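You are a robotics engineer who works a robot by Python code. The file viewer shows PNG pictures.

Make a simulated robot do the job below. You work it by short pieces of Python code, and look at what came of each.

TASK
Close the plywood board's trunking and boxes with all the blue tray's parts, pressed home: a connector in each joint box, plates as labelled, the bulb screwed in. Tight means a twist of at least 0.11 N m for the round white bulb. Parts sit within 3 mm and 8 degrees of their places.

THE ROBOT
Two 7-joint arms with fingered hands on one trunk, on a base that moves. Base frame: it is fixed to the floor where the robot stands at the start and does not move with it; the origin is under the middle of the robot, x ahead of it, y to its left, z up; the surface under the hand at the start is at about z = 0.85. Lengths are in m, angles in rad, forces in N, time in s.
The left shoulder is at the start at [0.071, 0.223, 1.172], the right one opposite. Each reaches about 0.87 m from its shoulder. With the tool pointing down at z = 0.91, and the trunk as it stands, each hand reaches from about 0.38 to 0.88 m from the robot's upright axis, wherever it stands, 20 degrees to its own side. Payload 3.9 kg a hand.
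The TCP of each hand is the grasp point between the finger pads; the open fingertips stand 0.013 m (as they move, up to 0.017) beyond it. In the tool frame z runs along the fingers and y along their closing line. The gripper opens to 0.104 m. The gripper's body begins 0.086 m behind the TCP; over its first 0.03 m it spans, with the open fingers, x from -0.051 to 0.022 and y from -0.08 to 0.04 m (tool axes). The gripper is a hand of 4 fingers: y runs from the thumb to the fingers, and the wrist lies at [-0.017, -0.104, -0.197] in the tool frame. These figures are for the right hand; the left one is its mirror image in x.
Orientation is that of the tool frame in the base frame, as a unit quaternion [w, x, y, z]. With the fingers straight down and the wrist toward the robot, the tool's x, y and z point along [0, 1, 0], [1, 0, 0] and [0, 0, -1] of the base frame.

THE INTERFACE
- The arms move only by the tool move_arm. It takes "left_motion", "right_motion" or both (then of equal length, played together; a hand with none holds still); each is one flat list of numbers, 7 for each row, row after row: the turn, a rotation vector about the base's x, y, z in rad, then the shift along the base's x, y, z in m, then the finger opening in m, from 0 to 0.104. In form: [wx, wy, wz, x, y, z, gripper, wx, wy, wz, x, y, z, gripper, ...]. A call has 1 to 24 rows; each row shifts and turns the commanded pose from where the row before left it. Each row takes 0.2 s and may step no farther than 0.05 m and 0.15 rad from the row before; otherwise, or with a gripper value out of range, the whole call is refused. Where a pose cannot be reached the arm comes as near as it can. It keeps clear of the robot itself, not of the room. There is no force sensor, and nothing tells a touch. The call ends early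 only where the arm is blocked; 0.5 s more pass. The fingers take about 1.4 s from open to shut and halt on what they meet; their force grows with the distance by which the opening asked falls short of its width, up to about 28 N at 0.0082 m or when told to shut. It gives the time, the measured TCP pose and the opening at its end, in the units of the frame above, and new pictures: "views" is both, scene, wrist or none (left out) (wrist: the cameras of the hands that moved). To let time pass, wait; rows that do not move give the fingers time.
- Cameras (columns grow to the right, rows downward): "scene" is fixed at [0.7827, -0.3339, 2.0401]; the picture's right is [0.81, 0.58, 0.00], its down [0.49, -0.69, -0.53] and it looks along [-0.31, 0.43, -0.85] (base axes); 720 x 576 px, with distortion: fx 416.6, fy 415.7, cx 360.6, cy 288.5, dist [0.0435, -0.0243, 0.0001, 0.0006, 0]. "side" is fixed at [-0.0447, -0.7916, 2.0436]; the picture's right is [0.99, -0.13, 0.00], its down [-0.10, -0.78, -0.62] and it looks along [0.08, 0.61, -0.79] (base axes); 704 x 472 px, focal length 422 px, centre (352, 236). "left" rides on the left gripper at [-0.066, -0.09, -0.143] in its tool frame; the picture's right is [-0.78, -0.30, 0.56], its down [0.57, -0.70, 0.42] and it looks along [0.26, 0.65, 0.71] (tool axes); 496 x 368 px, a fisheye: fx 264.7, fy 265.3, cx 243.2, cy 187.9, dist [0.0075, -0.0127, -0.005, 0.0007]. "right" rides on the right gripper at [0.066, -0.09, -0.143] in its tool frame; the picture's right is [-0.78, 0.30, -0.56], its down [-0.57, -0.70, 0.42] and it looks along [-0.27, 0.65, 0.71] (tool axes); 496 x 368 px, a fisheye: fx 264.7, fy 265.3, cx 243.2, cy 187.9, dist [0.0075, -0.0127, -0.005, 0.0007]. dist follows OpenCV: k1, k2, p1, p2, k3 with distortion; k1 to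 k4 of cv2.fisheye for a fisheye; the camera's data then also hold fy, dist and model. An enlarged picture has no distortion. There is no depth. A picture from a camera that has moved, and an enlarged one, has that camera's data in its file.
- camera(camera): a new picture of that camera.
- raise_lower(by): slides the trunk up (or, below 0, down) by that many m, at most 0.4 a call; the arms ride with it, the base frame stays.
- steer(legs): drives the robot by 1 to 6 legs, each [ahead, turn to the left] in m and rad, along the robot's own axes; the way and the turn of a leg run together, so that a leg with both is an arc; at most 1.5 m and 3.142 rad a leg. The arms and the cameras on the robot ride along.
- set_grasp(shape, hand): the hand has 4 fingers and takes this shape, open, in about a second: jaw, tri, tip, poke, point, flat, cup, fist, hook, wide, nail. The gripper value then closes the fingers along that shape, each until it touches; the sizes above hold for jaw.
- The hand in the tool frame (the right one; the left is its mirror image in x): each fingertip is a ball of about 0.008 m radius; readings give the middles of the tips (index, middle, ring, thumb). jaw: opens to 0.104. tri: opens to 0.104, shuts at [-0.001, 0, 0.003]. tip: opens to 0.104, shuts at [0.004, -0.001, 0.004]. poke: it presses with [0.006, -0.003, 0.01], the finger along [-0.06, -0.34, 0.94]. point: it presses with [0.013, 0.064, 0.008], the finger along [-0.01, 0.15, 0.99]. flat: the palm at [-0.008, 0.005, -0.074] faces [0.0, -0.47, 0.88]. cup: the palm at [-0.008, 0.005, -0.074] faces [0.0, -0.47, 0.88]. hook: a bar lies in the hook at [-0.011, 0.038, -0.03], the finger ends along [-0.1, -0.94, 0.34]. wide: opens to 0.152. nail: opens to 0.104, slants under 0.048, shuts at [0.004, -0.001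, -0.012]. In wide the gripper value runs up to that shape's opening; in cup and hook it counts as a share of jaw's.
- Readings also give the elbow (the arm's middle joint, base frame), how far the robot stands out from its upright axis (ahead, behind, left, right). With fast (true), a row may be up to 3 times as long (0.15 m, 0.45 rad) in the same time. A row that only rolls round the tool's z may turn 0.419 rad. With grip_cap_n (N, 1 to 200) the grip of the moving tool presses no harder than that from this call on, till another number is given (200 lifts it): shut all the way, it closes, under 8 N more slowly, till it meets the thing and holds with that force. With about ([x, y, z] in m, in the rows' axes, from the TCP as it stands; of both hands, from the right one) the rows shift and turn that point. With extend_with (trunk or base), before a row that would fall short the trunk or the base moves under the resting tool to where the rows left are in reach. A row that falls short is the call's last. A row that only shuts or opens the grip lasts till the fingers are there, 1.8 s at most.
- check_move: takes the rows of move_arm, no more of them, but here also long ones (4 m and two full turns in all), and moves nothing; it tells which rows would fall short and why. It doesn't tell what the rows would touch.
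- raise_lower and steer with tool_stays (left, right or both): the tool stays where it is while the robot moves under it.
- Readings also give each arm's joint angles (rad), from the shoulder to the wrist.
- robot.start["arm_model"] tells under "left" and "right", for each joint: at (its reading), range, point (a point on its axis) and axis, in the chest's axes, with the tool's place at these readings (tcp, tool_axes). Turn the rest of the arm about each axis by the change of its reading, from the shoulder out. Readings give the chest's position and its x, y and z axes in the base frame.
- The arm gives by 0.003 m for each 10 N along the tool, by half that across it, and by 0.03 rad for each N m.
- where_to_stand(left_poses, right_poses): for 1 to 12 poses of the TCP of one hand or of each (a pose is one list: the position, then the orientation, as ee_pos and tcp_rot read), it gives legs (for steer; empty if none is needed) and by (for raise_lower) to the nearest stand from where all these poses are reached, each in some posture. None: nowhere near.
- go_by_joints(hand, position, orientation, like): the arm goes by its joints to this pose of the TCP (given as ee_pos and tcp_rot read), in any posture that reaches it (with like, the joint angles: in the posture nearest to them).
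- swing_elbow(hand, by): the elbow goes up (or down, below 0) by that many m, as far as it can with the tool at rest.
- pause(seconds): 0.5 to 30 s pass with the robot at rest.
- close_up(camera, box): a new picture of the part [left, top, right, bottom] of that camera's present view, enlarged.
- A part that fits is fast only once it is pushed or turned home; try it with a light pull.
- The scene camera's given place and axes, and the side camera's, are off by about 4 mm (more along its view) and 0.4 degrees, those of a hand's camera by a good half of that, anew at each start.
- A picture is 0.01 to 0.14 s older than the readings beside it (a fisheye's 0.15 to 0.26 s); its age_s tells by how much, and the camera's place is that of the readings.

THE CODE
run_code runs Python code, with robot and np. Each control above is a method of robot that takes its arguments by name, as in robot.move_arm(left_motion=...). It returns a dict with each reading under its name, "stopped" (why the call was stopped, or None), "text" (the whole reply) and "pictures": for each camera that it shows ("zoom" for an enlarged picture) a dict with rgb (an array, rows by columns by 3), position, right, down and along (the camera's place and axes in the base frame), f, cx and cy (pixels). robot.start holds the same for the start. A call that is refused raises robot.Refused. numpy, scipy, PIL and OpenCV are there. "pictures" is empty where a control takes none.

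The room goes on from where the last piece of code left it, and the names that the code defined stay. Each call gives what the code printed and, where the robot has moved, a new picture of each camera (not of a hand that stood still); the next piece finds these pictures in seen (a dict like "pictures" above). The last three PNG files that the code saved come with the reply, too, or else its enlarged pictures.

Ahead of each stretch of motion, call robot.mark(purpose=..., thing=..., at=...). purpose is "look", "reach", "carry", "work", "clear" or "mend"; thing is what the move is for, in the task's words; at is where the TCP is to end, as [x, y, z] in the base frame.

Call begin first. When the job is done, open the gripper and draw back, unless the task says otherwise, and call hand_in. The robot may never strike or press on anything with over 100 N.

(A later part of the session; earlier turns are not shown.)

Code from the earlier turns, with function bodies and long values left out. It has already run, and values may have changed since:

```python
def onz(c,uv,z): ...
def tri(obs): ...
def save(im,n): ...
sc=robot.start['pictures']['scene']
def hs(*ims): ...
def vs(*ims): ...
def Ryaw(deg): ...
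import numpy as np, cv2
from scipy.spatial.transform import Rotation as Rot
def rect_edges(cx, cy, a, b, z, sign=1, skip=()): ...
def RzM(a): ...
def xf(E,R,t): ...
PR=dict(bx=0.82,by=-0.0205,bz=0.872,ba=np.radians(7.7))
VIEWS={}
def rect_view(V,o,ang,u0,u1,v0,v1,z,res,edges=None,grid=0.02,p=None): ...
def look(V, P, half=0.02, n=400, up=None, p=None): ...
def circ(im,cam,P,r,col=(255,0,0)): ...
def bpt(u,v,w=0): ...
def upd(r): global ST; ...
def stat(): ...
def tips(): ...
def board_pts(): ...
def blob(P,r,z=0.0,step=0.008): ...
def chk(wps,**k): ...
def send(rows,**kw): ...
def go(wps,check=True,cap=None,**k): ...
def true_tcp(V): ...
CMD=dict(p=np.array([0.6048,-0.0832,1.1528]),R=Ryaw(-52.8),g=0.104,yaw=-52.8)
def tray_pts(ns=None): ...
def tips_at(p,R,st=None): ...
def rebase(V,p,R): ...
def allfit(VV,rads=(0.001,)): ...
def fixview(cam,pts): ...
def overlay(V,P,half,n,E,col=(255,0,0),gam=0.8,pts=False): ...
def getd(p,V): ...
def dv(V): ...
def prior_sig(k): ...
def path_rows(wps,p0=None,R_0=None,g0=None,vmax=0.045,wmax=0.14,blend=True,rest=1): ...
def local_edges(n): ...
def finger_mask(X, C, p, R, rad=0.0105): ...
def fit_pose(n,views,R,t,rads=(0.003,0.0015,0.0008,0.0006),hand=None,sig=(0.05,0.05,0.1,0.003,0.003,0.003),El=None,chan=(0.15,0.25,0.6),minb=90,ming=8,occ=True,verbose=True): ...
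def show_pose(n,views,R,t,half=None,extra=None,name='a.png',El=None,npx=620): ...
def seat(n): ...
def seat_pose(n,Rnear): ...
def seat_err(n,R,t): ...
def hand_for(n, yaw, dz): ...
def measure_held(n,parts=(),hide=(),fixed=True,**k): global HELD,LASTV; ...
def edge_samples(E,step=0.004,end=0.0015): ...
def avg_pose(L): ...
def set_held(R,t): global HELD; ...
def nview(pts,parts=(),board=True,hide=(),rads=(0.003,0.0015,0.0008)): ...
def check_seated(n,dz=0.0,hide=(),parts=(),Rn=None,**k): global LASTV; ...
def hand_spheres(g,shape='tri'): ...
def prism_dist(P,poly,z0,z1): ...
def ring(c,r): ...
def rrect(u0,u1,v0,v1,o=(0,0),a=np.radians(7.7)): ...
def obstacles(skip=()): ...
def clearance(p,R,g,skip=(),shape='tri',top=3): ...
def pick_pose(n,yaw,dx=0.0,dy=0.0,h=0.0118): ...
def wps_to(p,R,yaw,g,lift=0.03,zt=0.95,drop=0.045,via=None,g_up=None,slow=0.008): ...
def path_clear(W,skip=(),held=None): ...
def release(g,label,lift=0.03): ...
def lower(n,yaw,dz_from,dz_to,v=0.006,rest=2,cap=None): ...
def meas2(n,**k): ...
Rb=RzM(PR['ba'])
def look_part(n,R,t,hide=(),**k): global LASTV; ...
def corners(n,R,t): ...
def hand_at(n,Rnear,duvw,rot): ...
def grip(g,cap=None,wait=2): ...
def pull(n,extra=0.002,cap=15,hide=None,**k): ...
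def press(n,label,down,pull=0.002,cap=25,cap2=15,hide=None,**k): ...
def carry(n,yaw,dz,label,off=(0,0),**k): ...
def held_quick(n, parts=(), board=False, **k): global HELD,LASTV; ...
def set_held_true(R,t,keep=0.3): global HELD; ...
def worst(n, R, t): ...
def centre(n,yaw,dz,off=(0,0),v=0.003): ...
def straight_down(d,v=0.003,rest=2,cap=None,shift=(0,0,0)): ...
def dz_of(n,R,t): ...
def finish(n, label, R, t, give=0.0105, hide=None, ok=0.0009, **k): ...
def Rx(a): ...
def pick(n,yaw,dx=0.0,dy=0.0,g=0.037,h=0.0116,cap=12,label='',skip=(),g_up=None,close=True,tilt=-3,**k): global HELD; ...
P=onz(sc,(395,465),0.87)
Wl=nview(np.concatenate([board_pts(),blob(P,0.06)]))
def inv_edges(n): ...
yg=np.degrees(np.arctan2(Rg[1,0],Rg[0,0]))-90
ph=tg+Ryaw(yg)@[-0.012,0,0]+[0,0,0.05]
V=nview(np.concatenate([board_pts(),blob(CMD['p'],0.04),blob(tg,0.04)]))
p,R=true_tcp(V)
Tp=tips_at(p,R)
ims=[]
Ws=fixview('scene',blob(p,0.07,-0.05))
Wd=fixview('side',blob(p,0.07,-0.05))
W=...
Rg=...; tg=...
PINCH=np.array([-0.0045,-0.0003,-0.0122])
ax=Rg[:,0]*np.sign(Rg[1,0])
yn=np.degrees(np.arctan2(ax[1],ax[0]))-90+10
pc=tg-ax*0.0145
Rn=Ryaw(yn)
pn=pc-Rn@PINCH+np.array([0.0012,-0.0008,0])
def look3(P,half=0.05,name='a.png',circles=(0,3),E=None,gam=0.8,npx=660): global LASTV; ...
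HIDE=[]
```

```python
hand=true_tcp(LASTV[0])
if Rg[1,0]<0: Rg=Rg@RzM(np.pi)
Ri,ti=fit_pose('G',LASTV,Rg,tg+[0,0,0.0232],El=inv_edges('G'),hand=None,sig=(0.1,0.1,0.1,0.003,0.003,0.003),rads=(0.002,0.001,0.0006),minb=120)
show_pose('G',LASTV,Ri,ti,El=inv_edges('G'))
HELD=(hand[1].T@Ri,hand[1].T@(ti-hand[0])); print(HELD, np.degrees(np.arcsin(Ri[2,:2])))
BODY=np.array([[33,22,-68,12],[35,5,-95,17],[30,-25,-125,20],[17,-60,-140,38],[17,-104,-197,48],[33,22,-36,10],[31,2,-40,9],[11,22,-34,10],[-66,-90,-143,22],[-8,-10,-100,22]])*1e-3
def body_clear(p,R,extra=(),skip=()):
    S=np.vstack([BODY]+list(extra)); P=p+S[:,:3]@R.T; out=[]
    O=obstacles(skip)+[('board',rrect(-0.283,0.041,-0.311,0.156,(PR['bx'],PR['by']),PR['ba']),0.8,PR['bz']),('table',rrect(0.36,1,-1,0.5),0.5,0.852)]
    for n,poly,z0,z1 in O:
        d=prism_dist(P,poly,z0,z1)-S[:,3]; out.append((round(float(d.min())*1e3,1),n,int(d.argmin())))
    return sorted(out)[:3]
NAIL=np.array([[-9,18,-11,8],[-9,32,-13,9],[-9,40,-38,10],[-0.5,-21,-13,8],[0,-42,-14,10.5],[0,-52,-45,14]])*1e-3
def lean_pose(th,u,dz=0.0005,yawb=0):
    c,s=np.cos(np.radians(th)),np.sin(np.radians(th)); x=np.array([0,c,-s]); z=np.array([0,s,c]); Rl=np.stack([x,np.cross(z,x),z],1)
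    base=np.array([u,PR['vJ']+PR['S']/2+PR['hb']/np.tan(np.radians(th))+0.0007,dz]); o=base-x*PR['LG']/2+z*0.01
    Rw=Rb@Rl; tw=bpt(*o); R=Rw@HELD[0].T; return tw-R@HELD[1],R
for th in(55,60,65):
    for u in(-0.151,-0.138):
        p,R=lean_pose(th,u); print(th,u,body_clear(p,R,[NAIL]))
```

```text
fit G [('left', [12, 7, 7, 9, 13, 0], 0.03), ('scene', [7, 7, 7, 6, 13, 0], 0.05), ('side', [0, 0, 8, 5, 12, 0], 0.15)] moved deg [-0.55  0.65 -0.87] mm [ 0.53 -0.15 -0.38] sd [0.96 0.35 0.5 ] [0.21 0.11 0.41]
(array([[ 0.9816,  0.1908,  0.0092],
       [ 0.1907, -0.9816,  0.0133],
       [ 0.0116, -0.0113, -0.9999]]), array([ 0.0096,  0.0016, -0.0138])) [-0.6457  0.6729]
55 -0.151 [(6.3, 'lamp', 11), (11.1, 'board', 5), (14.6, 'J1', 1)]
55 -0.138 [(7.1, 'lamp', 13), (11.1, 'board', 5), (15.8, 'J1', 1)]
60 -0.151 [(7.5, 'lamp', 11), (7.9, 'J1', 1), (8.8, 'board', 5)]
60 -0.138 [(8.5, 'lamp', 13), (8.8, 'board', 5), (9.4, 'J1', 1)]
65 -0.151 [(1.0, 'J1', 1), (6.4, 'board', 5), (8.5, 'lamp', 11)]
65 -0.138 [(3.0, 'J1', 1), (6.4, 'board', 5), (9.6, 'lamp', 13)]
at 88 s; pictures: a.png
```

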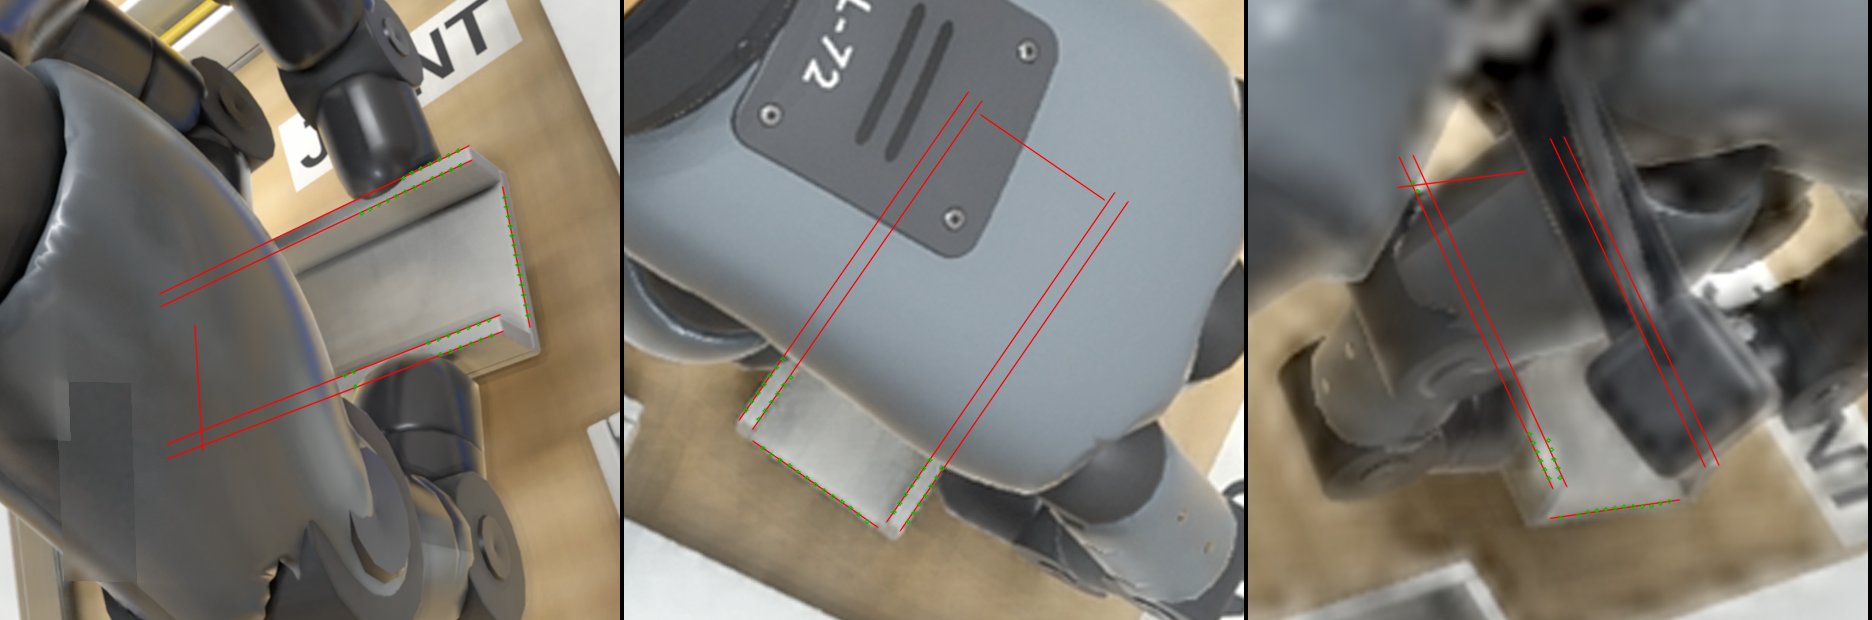

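```python
pL,RL=lean_pose(58,-0.141); pm,Rm=lean_pose(30,-0.12)
W=[(CMD['p']+[0,0,0.022],CMD['R'],0.0,0.012),(pL+Rb@[0.01,0.008,0.03],RL,0.0,0.02),(pL+Rb@[0,0.001,0.005],RL,0.0,0.009)]
rows,_,_=path_rows(W); p=CMD['p'].copy(); R=CMD['R'].copy(); o=[]
for r in rows:
    p=p+r[3:6]; R=Rot.from_rotvec(r[:3]).as_matrix()@R; o.append(body_clear(p,R,[NAIL])[0][:2])
print(o)
go(W,rest=2); tips()
tl=CMD['p']+CMD['R']@HELD[1]; Rl=CMD['R']@HELD[0]
look3(tl,0.07,'a.png',E=xf(inv_edges('G'),Rl,tl))
```

```text
[(11.2, 'lamp'), (19.5, 'lamp'), (25.3, 'lamp'), (27.6, 'lamp'), (29.8, 'lamp'), (31.9, 'lamp'), (33.9, 'lamp'), (35.8, 'lamp'), (37.3, 'lamp'), (37.9, 'lamp'), (32.8, 'lamp'), (24.5, 'lamp'), (16.5, 'lamp'), (12.9, 'lamp'), (12.9, 'lamp')]
t 91.8 tcp [ 707.7 -170.   898.4] yaw 14.41 tilt [-56.96  -5.92] gap 22.5 q [-0.3   0.24  0.19  1.91  0.18 -0.66  1.48] elbow [0.28 0.16 1.  ] chest z 1.271
   read-cmd [ 0.8  1.9 -1.4] dyaw 0.19
tips [[-8.7, 17.9, -10.5], [10.8, -3.0, -54.8], [29.7, -6.3, -63.1], [-0.5, -20.6, -13.0]]
L40 576 med 0.049 d [-3.13 -3.79 -4.91 -1.39 -0.32 -0.01]
L40 seen-cmd [ 0.28  1.36 -0.33] rot [-0.2  5.3  4.5]
tips w [[-121.0, -125.3, 45.7], [-160.4, -123.4, 46.4]]
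at 92 s; pictures: scene, left, side, a.png
```

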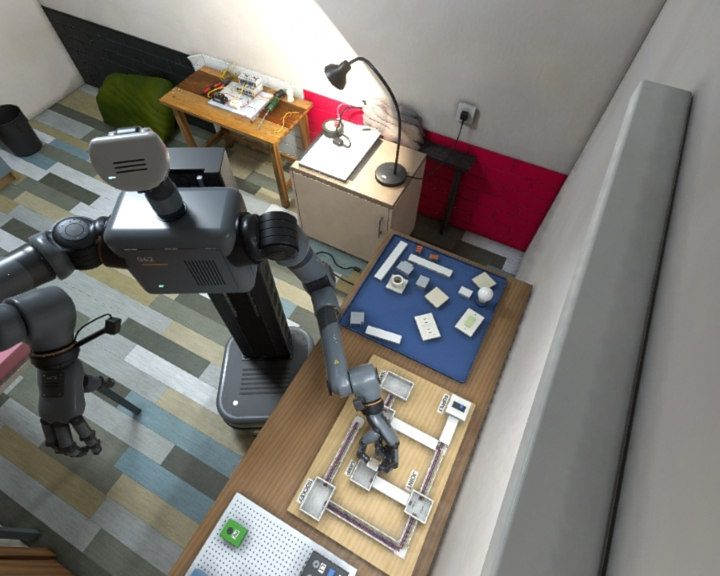

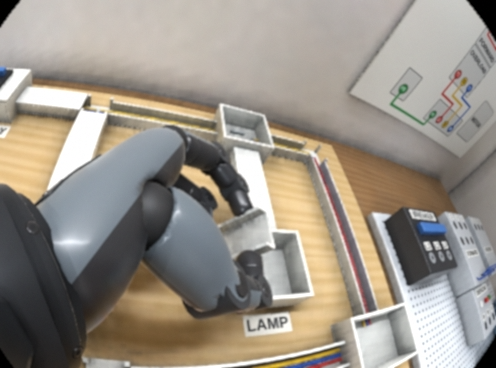

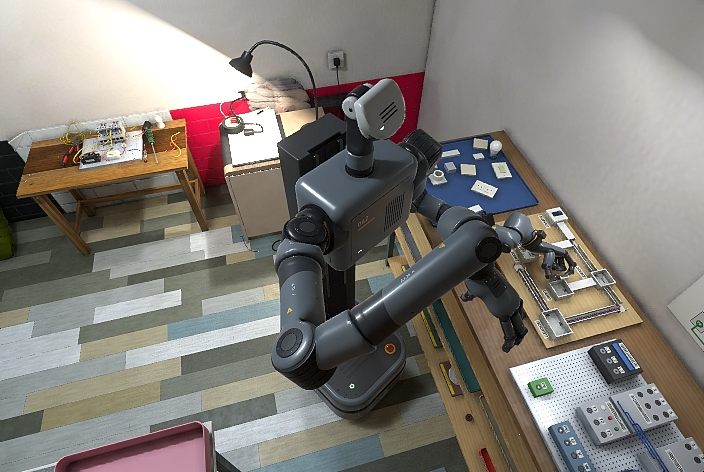

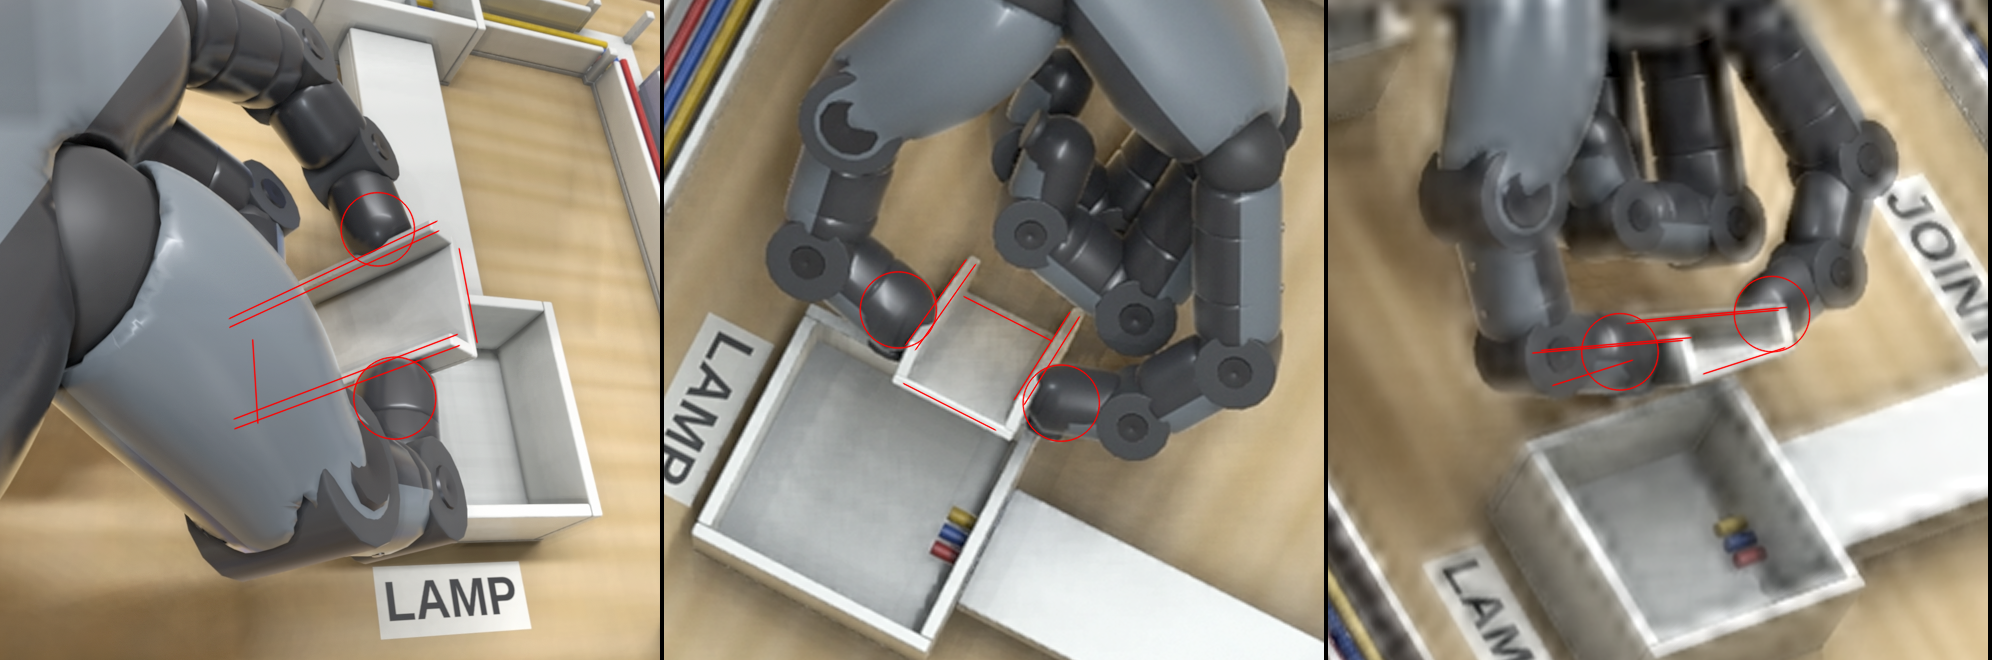

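```python
go([(CMD['p']+Rb@[0,-0.0018,-0.0048],CMD['R'],0.0,0.003)],rest=1,blend=False)
send([[0,0,0,0,0,0,0.046]]*2)
Rv=Ryaw(7.7); BAR=np.array([-0.004,-0.001,-0.012])
def bar(v,w,u=-0.141): return bpt(u,v,w)-Rv@BAR
W=[(CMD['p']+[0,0,0.038]+Rb@[0,0.006,0],CMD['R'],0.046,0.015),(bar(-0.145,0.092),Rv,0.0,0.02),(bar(-0.166,0.07),Rv,0.0,0.02),(bar(-0.166,0.05),Rv,0.0,0.015)]
go(W,rest=1); tips()
tl=bpt(-0.141,-0.122,0.03)
look3(tl,0.07,'a.png',E=xf(inv_edges('G'),RL@HELD[0],pL+RL@HELD[1]))
```

```text
t 92.4 tcp [ 708.8 -172.3  894.1] yaw 14.41 tilt [-56.96  -5.92] gap 22.5 q [-0.29  0.24  0.19  1.89  0.17 -0.65  1.47] elbow [0.28 0.15 1.  ] chest z 1.271
   read-cmd [ 1.7  1.4 -0.9] dyaw 0.19
t 97.8 tcp [ 711.7 -198.4  901.7] yaw 7.70 tilt [-0.01  0.16] gap 0.0 q [ 0.16  0.62 -0.22  1.72  0.02 -1.56  1.32] elbow [0.43 0.1  1.04] chest z 1.272
   read-cmd [ 0.3  2.2 -0. ] dyaw 0.00
tips [[-7.1, 2.8, -13.3], [10.4, -2.5, -52.6], [30.6, -7.3, -61.1], [0.2, -7.9, -13.7]]
L41 578 med 0.055 d [-2.75  1.09  0.27  0.26  0.3   1.01]
L41 seen-cmd [ 0.34  0.28 -0.99] rot [-0.2  2.8  0.9]
tips w [[-136.8, -168.9, 50.3], [-147.5, -161.6, 50.7]]
at 98 s; pictures: scene, left, side, a.png
```

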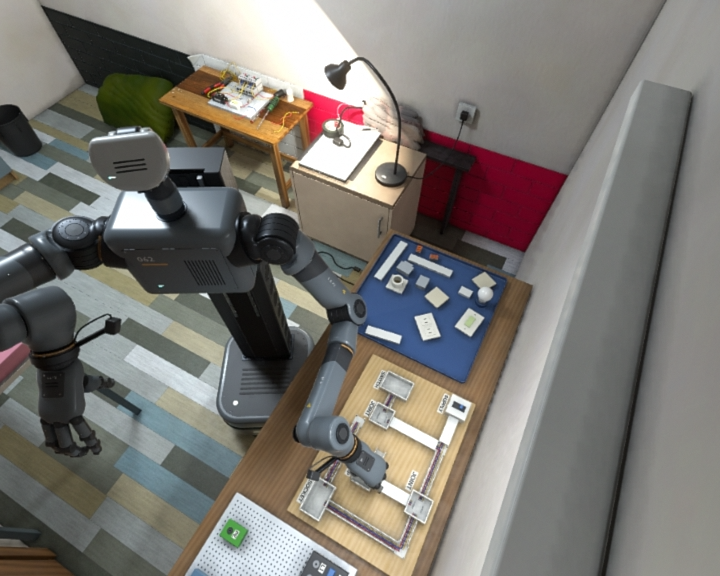

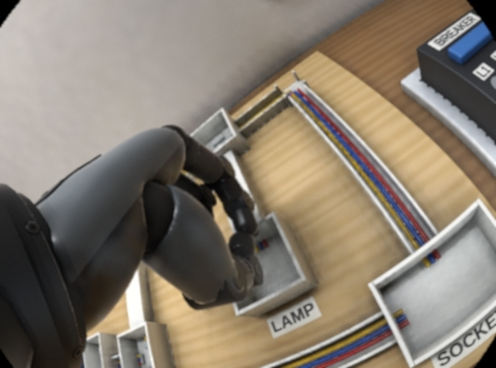

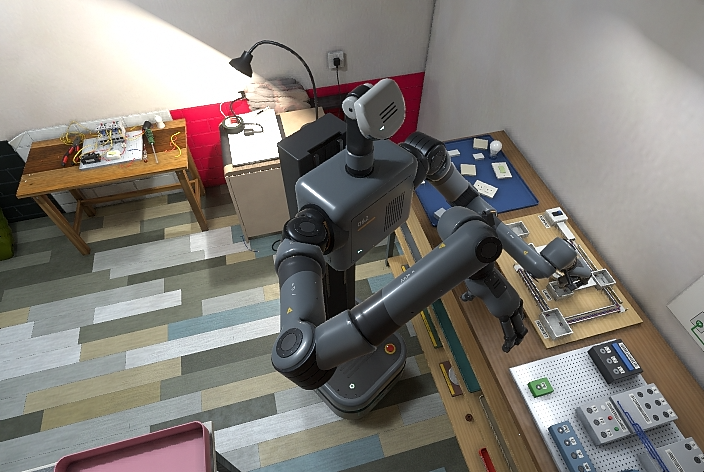

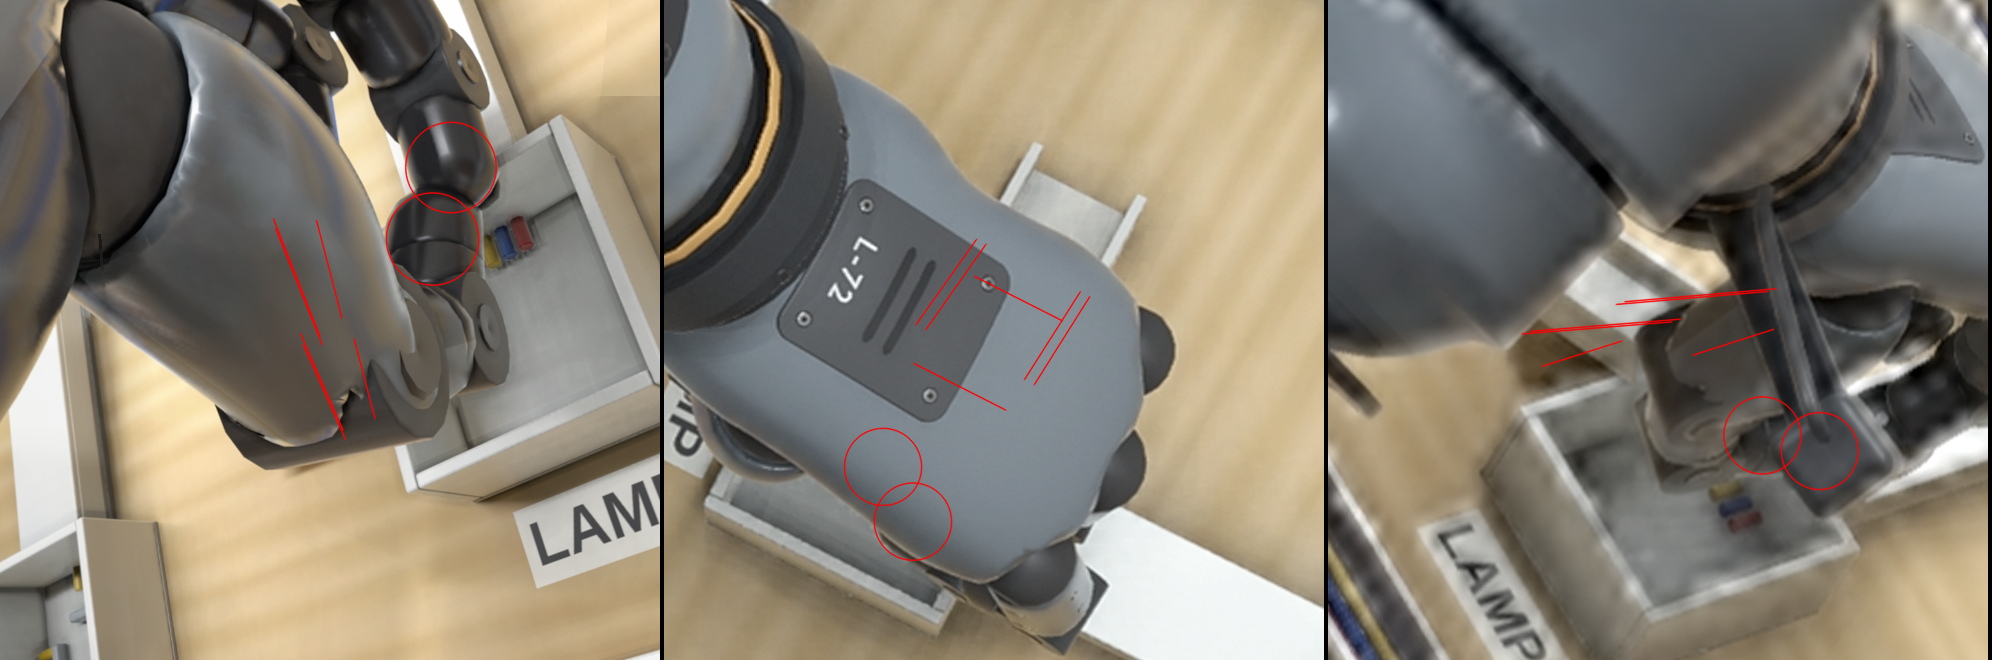

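```python
_,cs_=look(LASTV[1],tl,0.07,660)
for z in(0.006,0.008,0.010):
    print([(Rb.T@(onz(cs_,(u-664,v),PR['bz']+z)-bpt(0,0))*1e3).round(1) for u,v in((1036,144),(1142,197))])
def lid_lean(th,u,vb):
    c,s=np.cos(np.radians(th)),np.sin(np.radians(th)); x=np.array([0,c,-s]); z=np.array([0,s,c]); Rl=np.stack([x,np.cross(z,x),z],1)
    return Rb@Rl,bpt(*(np.array([u,vb,0])-x*PR['LG']/2+z*0.01))
Q=bpt(-0.141,-0.10,0.01)
Ws=fixview('scene',blob(Q,0.05)); Wd=fixview('side',blob(Q,0.05))
ims=[]
for th,vb in((0,-0.072),(25,-0.078),(35,-0.080)):
    R_,t_=lid_lean(th,-0.141,vb); E=xf(inv_edges('G'),R_,t_)
    ims.append(vs(overlay(Ws,Q,0.05,500,E),overlay(Wd,Q,0.05,500,E)))
save(hs(*ims),'a.png')
```

```text
[array([-152.7,  -77.2,    6. ]), array([-126.9,  -77.1,    6. ])]
[array([-152.6,  -77.6,    8. ]), array([-126.8,  -77.5,    8. ])]
[array([-152.5,  -78. ,   10. ]), array([-126.7,  -77.9,   10. ])]
at 98 s; pictures: a.png
```

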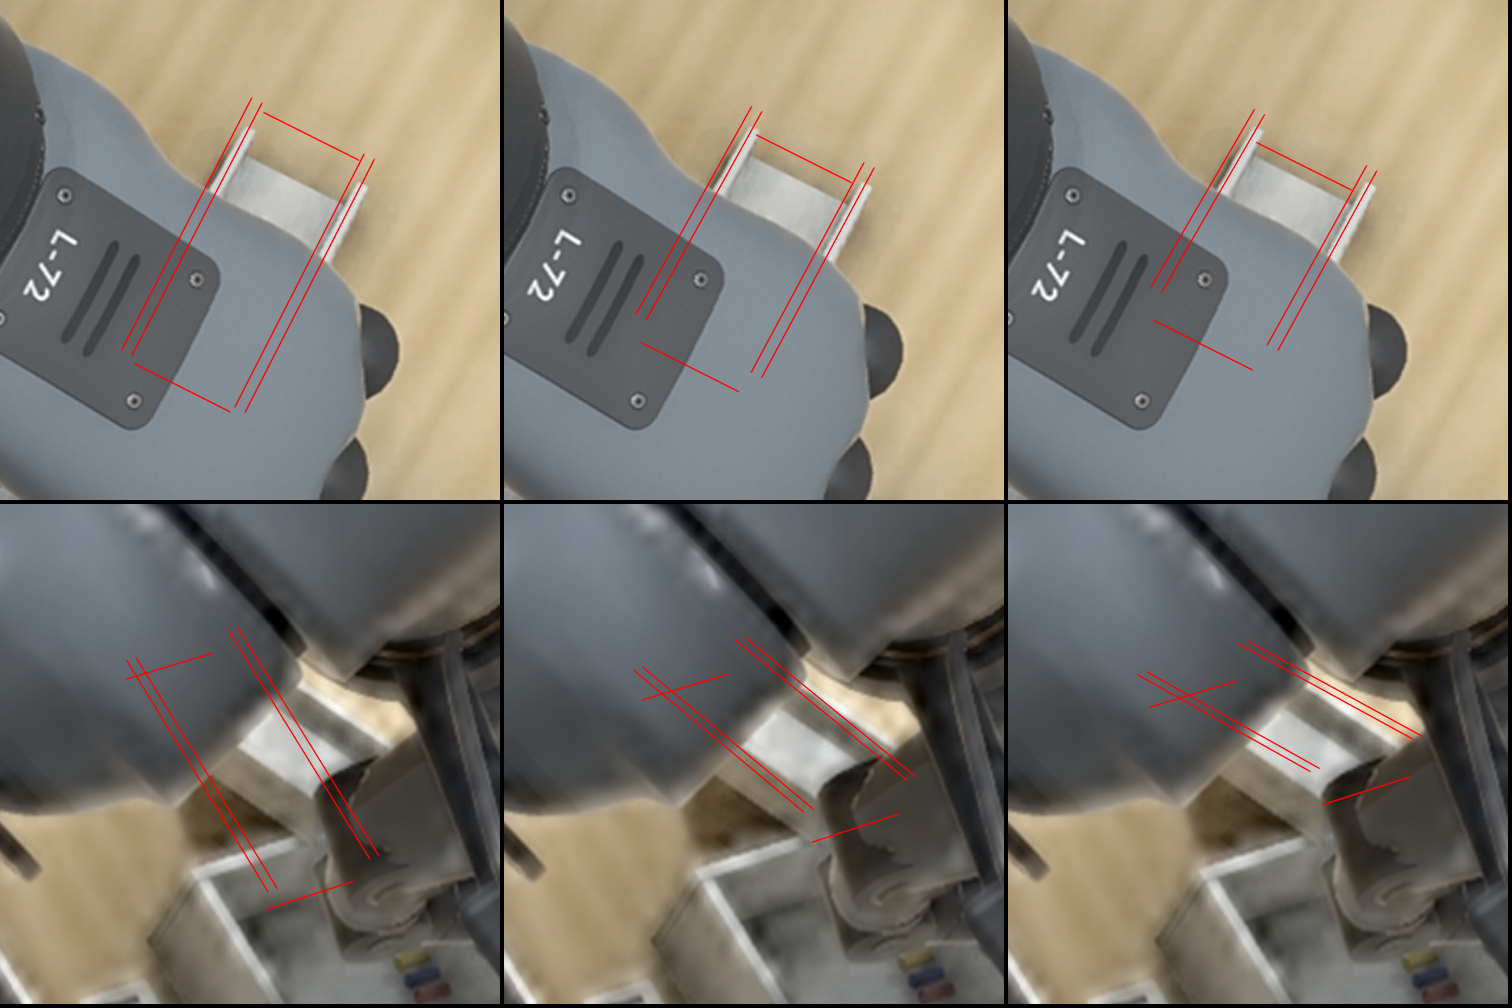

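```python
R_,t_=lid_lean(30,-0.1397,-0.0826)
Ri,ti=fit_pose('G',[Ws,Wd],R_,t_,El=inv_edges('G'),sig=(0.03,0.03,0.03,0.002,0.002,0.002),rads=(0.002,0.001,0.0006),minb=120,occ=False)
print(Rb.T@(ti-bpt(0,0))*1e3, Rb.T@Ri)
def Ru(a): return Rb@Rx(a)@Rb.T
PINCH=np.array([-0.0046,-0.001,-0.012])
pc=ti+Ri@np.array([PR['LG']/2-0.0395,0,-0.0048]); print(Rb.T@(pc-bpt(0,0))*1e3)
Rg=Ru(42)@Ryaw(7.7+10.5); pg=pc-Rg@PINCH
NAILO=NAIL+np.array([[0,8,0,0]]*3+[[0,-8,0,0]]*3)*1e-3
print(body_clear(pg,Rg,[NAILO]))
W=[(CMD['p']+[0,0,0.02],CMD['R'],0.0,0.02),(pg+Ri[:,2]*0.05+[0,0,0.005],Ru(25)@Ryaw(15),0.042,0.02),(pg+Ri[:,2]*0.028,Rg,0.042,0.02),(pg,Rg,0.042,0.008)]
rows,_,_=path_rows(W); p=CMD['p'].copy(); R=CMD['R'].copy(); o=[]
for r in rows:
    p=p+r[3:6]; R=Rot.from_rotvec(r[:3]).as_matrix()@R; o.append(body_clear(p,R,[NAILO])[0][:2])
print(o)
go(W,rest=2); tips()
look3(pc,0.06,'a.png',E=xf(inv_edges('G'),Ri,ti))
```

```text
fit G [('scene', [15, 15, 13, 13, 0, 13], 0.03), ('side', [21, 21, 17, 1, 0, 0], 0.03)] moved deg [-0.01  0.28  0.24] mm [ 0.33 -0.06  0.62] sd [0.56 0.46 0.44] [0.17 0.31 0.26]
[-139.3808 -102.7251   23.7213] [[-0.0061 -1.      0.0022]
 [ 0.8663 -0.0042  0.4996]
 [-0.4996  0.0049  0.8663]]
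[-139.3264 -114.3143   24.8638]
[(2.0, 'lamp', 14), (12.9, 'board', 14), (17.5, 'runB', 14)]
[(24.1, 'lamp'), (35.6, 'lamp'), (38.1, 'lamp'), (39.5, 'lamp'), (43.8, 'lamp'), (50.0, 'lamp'), (43.4, 'lamp'), (30.2, 'lamp'), (19.8, 'lamp'), (12.9, 'lamp'), (7.1, 'lamp'), (3.1, 'lamp'), (2.0, 'lamp'), (2.0, 'lamp')]
t 100.9 tcp [ 704.2 -140.8  882.6] yaw 15.62 tilt [41.74  4.39] gap 41.9 q [ 0.42  0.49 -0.41  1.2  -0.29 -1.97  1.12] elbow [0.44 0.01 1.04] chest z 1.271
   read-cmd [-0.1  1.  -0.2] dyaw 0.08
tips [[-10.0, 28.4, -11.3], [11.3, -2.7, -46.0], [30.0, -7.5, -54.0], [-0.2, -29.4, -13.3]]
L42 459 med 0.097 d [-0.29 -4.78 -3.02 -0.13 -0.36  0.92]
L42 seen-cmd [ 0.78  0.62 -0.13] rot [ 2.7 -4.8  1.2]
tips w [[-108.6, -113.3, 24.4], [-167.2, -115.4, 25.0]]
at 101 s; pictures: scene, left, side, a.png
```

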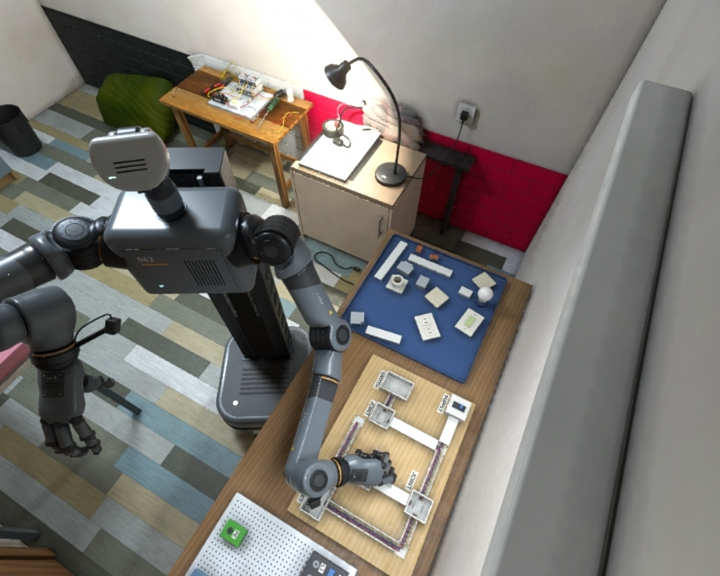

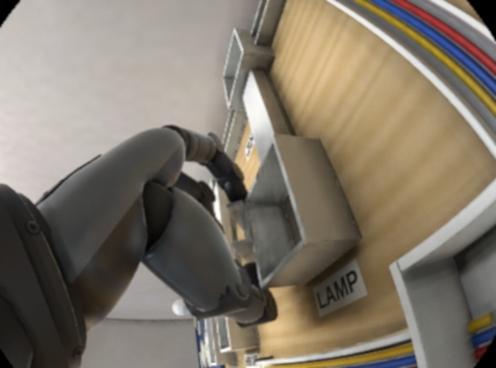

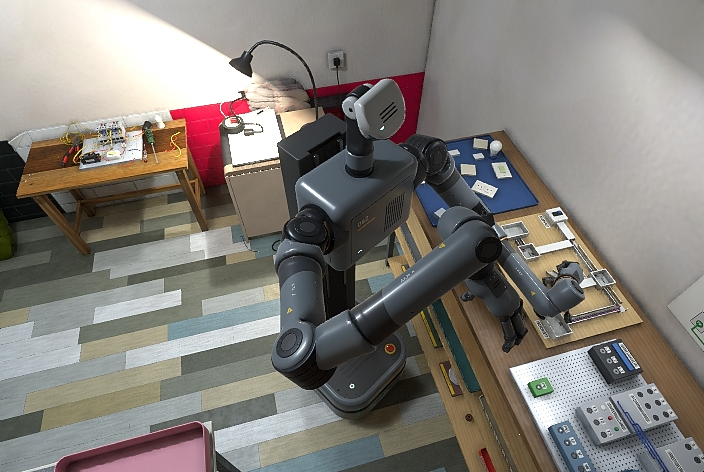

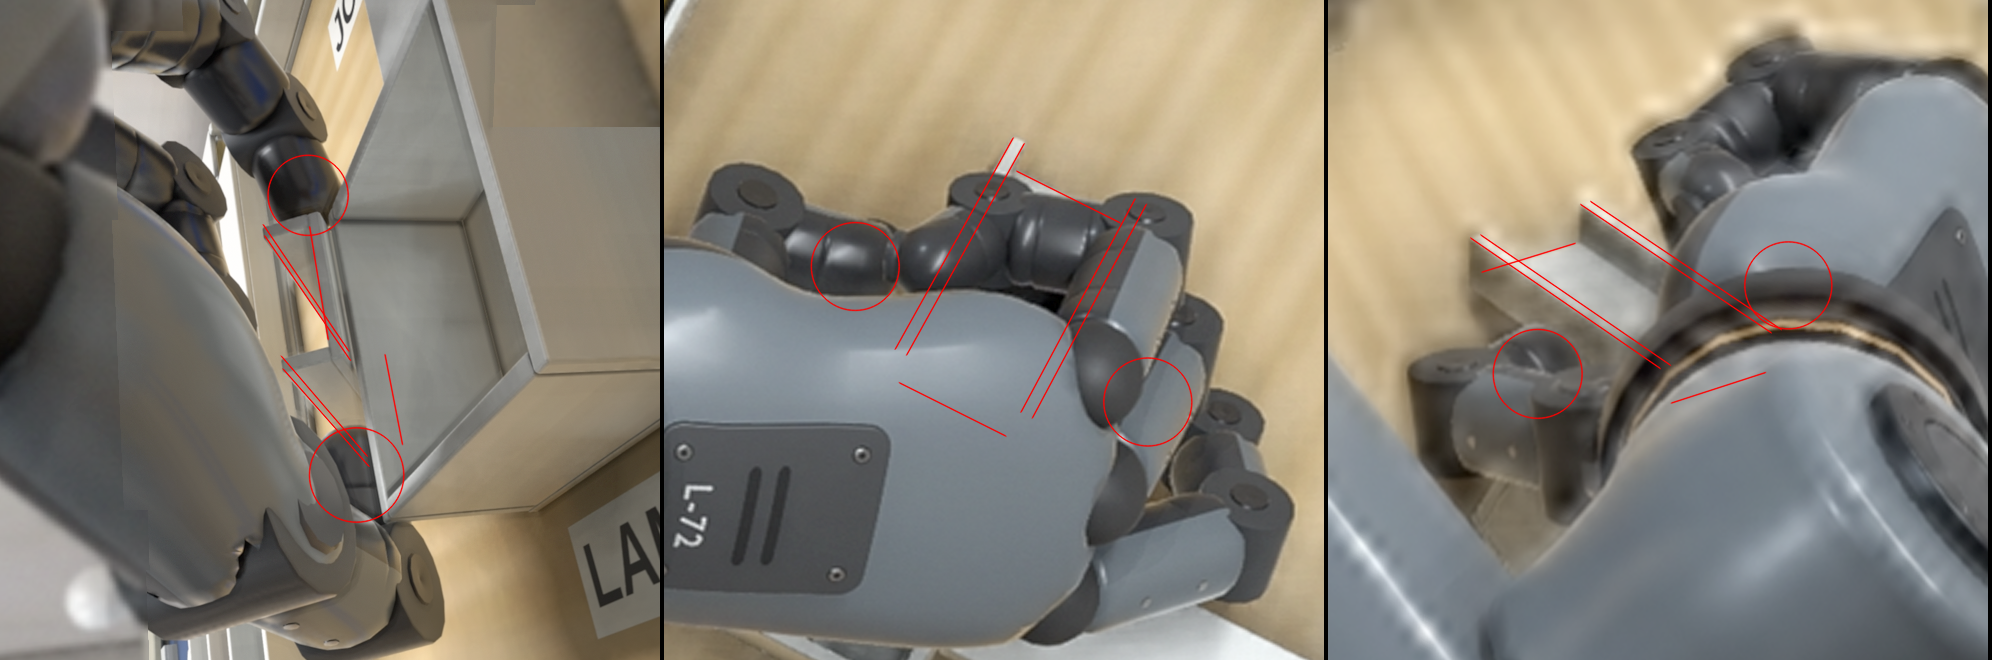

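```python
pc40,Rc40=VIEWS['L40']['cmd']; tl40=pc40+Rc40@HELD[1]; p40,R40=true_tcp(VIEWS['L40'])
_,cs_=look(Ws,tl40,0.07,660); _,cd_=look(Wd,tl40,0.07,660)
for n,s,d in [('mid DIP',(1030,233),(1640,210)),('mid PIP',(1135,319),(1738,214)),('idx DIP',(1133,427),(1842,272)),('idx PIP',(1234,374),(1870,158)),('th IP',(806,260),(1557,352)),('th MCP',(845,128),(1528,200))]:
    X,res=tri([(cs_,(s[0]-664,s[1])),(cd_,(d[0]-1328,d[1]))]); print(n,(R40.T@(X-p40)*1e3).round(1),np.round(res,4))
grip(0.0,5)
look3(pc,0.06,'a.png',E=xf(inv_edges('G'),Ri,ti))
```

```text
mid DIP [  2.6  -1.5 -39.1] [0.0001 0.0001]
mid PIP [  1.4  26.  -30.9] [0.0007 0.0007]
idx DIP [-17.6  32.5 -15.2] [0.0001 0.0001]
idx PIP [-20.8  46.2 -36.4] [0.0002 0.0002]
th IP [ -5.7 -43.1 -18.1] [0.0002 0.0002]
th MCP [-12.3 -47.4 -51.2] [0.0002 0.0002]
t 103.0 tcp [ 704.2 -142.3  882. ] yaw 15.53 tilt [41.72  4.35] gap 22.7 q [ 0.42  0.49 -0.41  1.2  -0.29 -1.97  1.12] elbow [0.44 0.01 1.05] chest z 1.271
tips [[-7.9, 13.0, -11.2], [11.1, -3.5, -52.6], [29.7, -6.9, -60.7], [-0.7, -26.5, -13.0]]
L43 441 med 0.100 d [ 1.36 -4.4  -3.84  0.78  0.1   0.56]
L43 seen-cmd [ 0.1   0.32 -0.91] rot [ 1.8 -5.7 -0.1]
tips w [[-124.8, -114.0, 23.0], [-165.0, -115.3, 24.0]]
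at 103 s; pictures: scene, left, side, a.png
```

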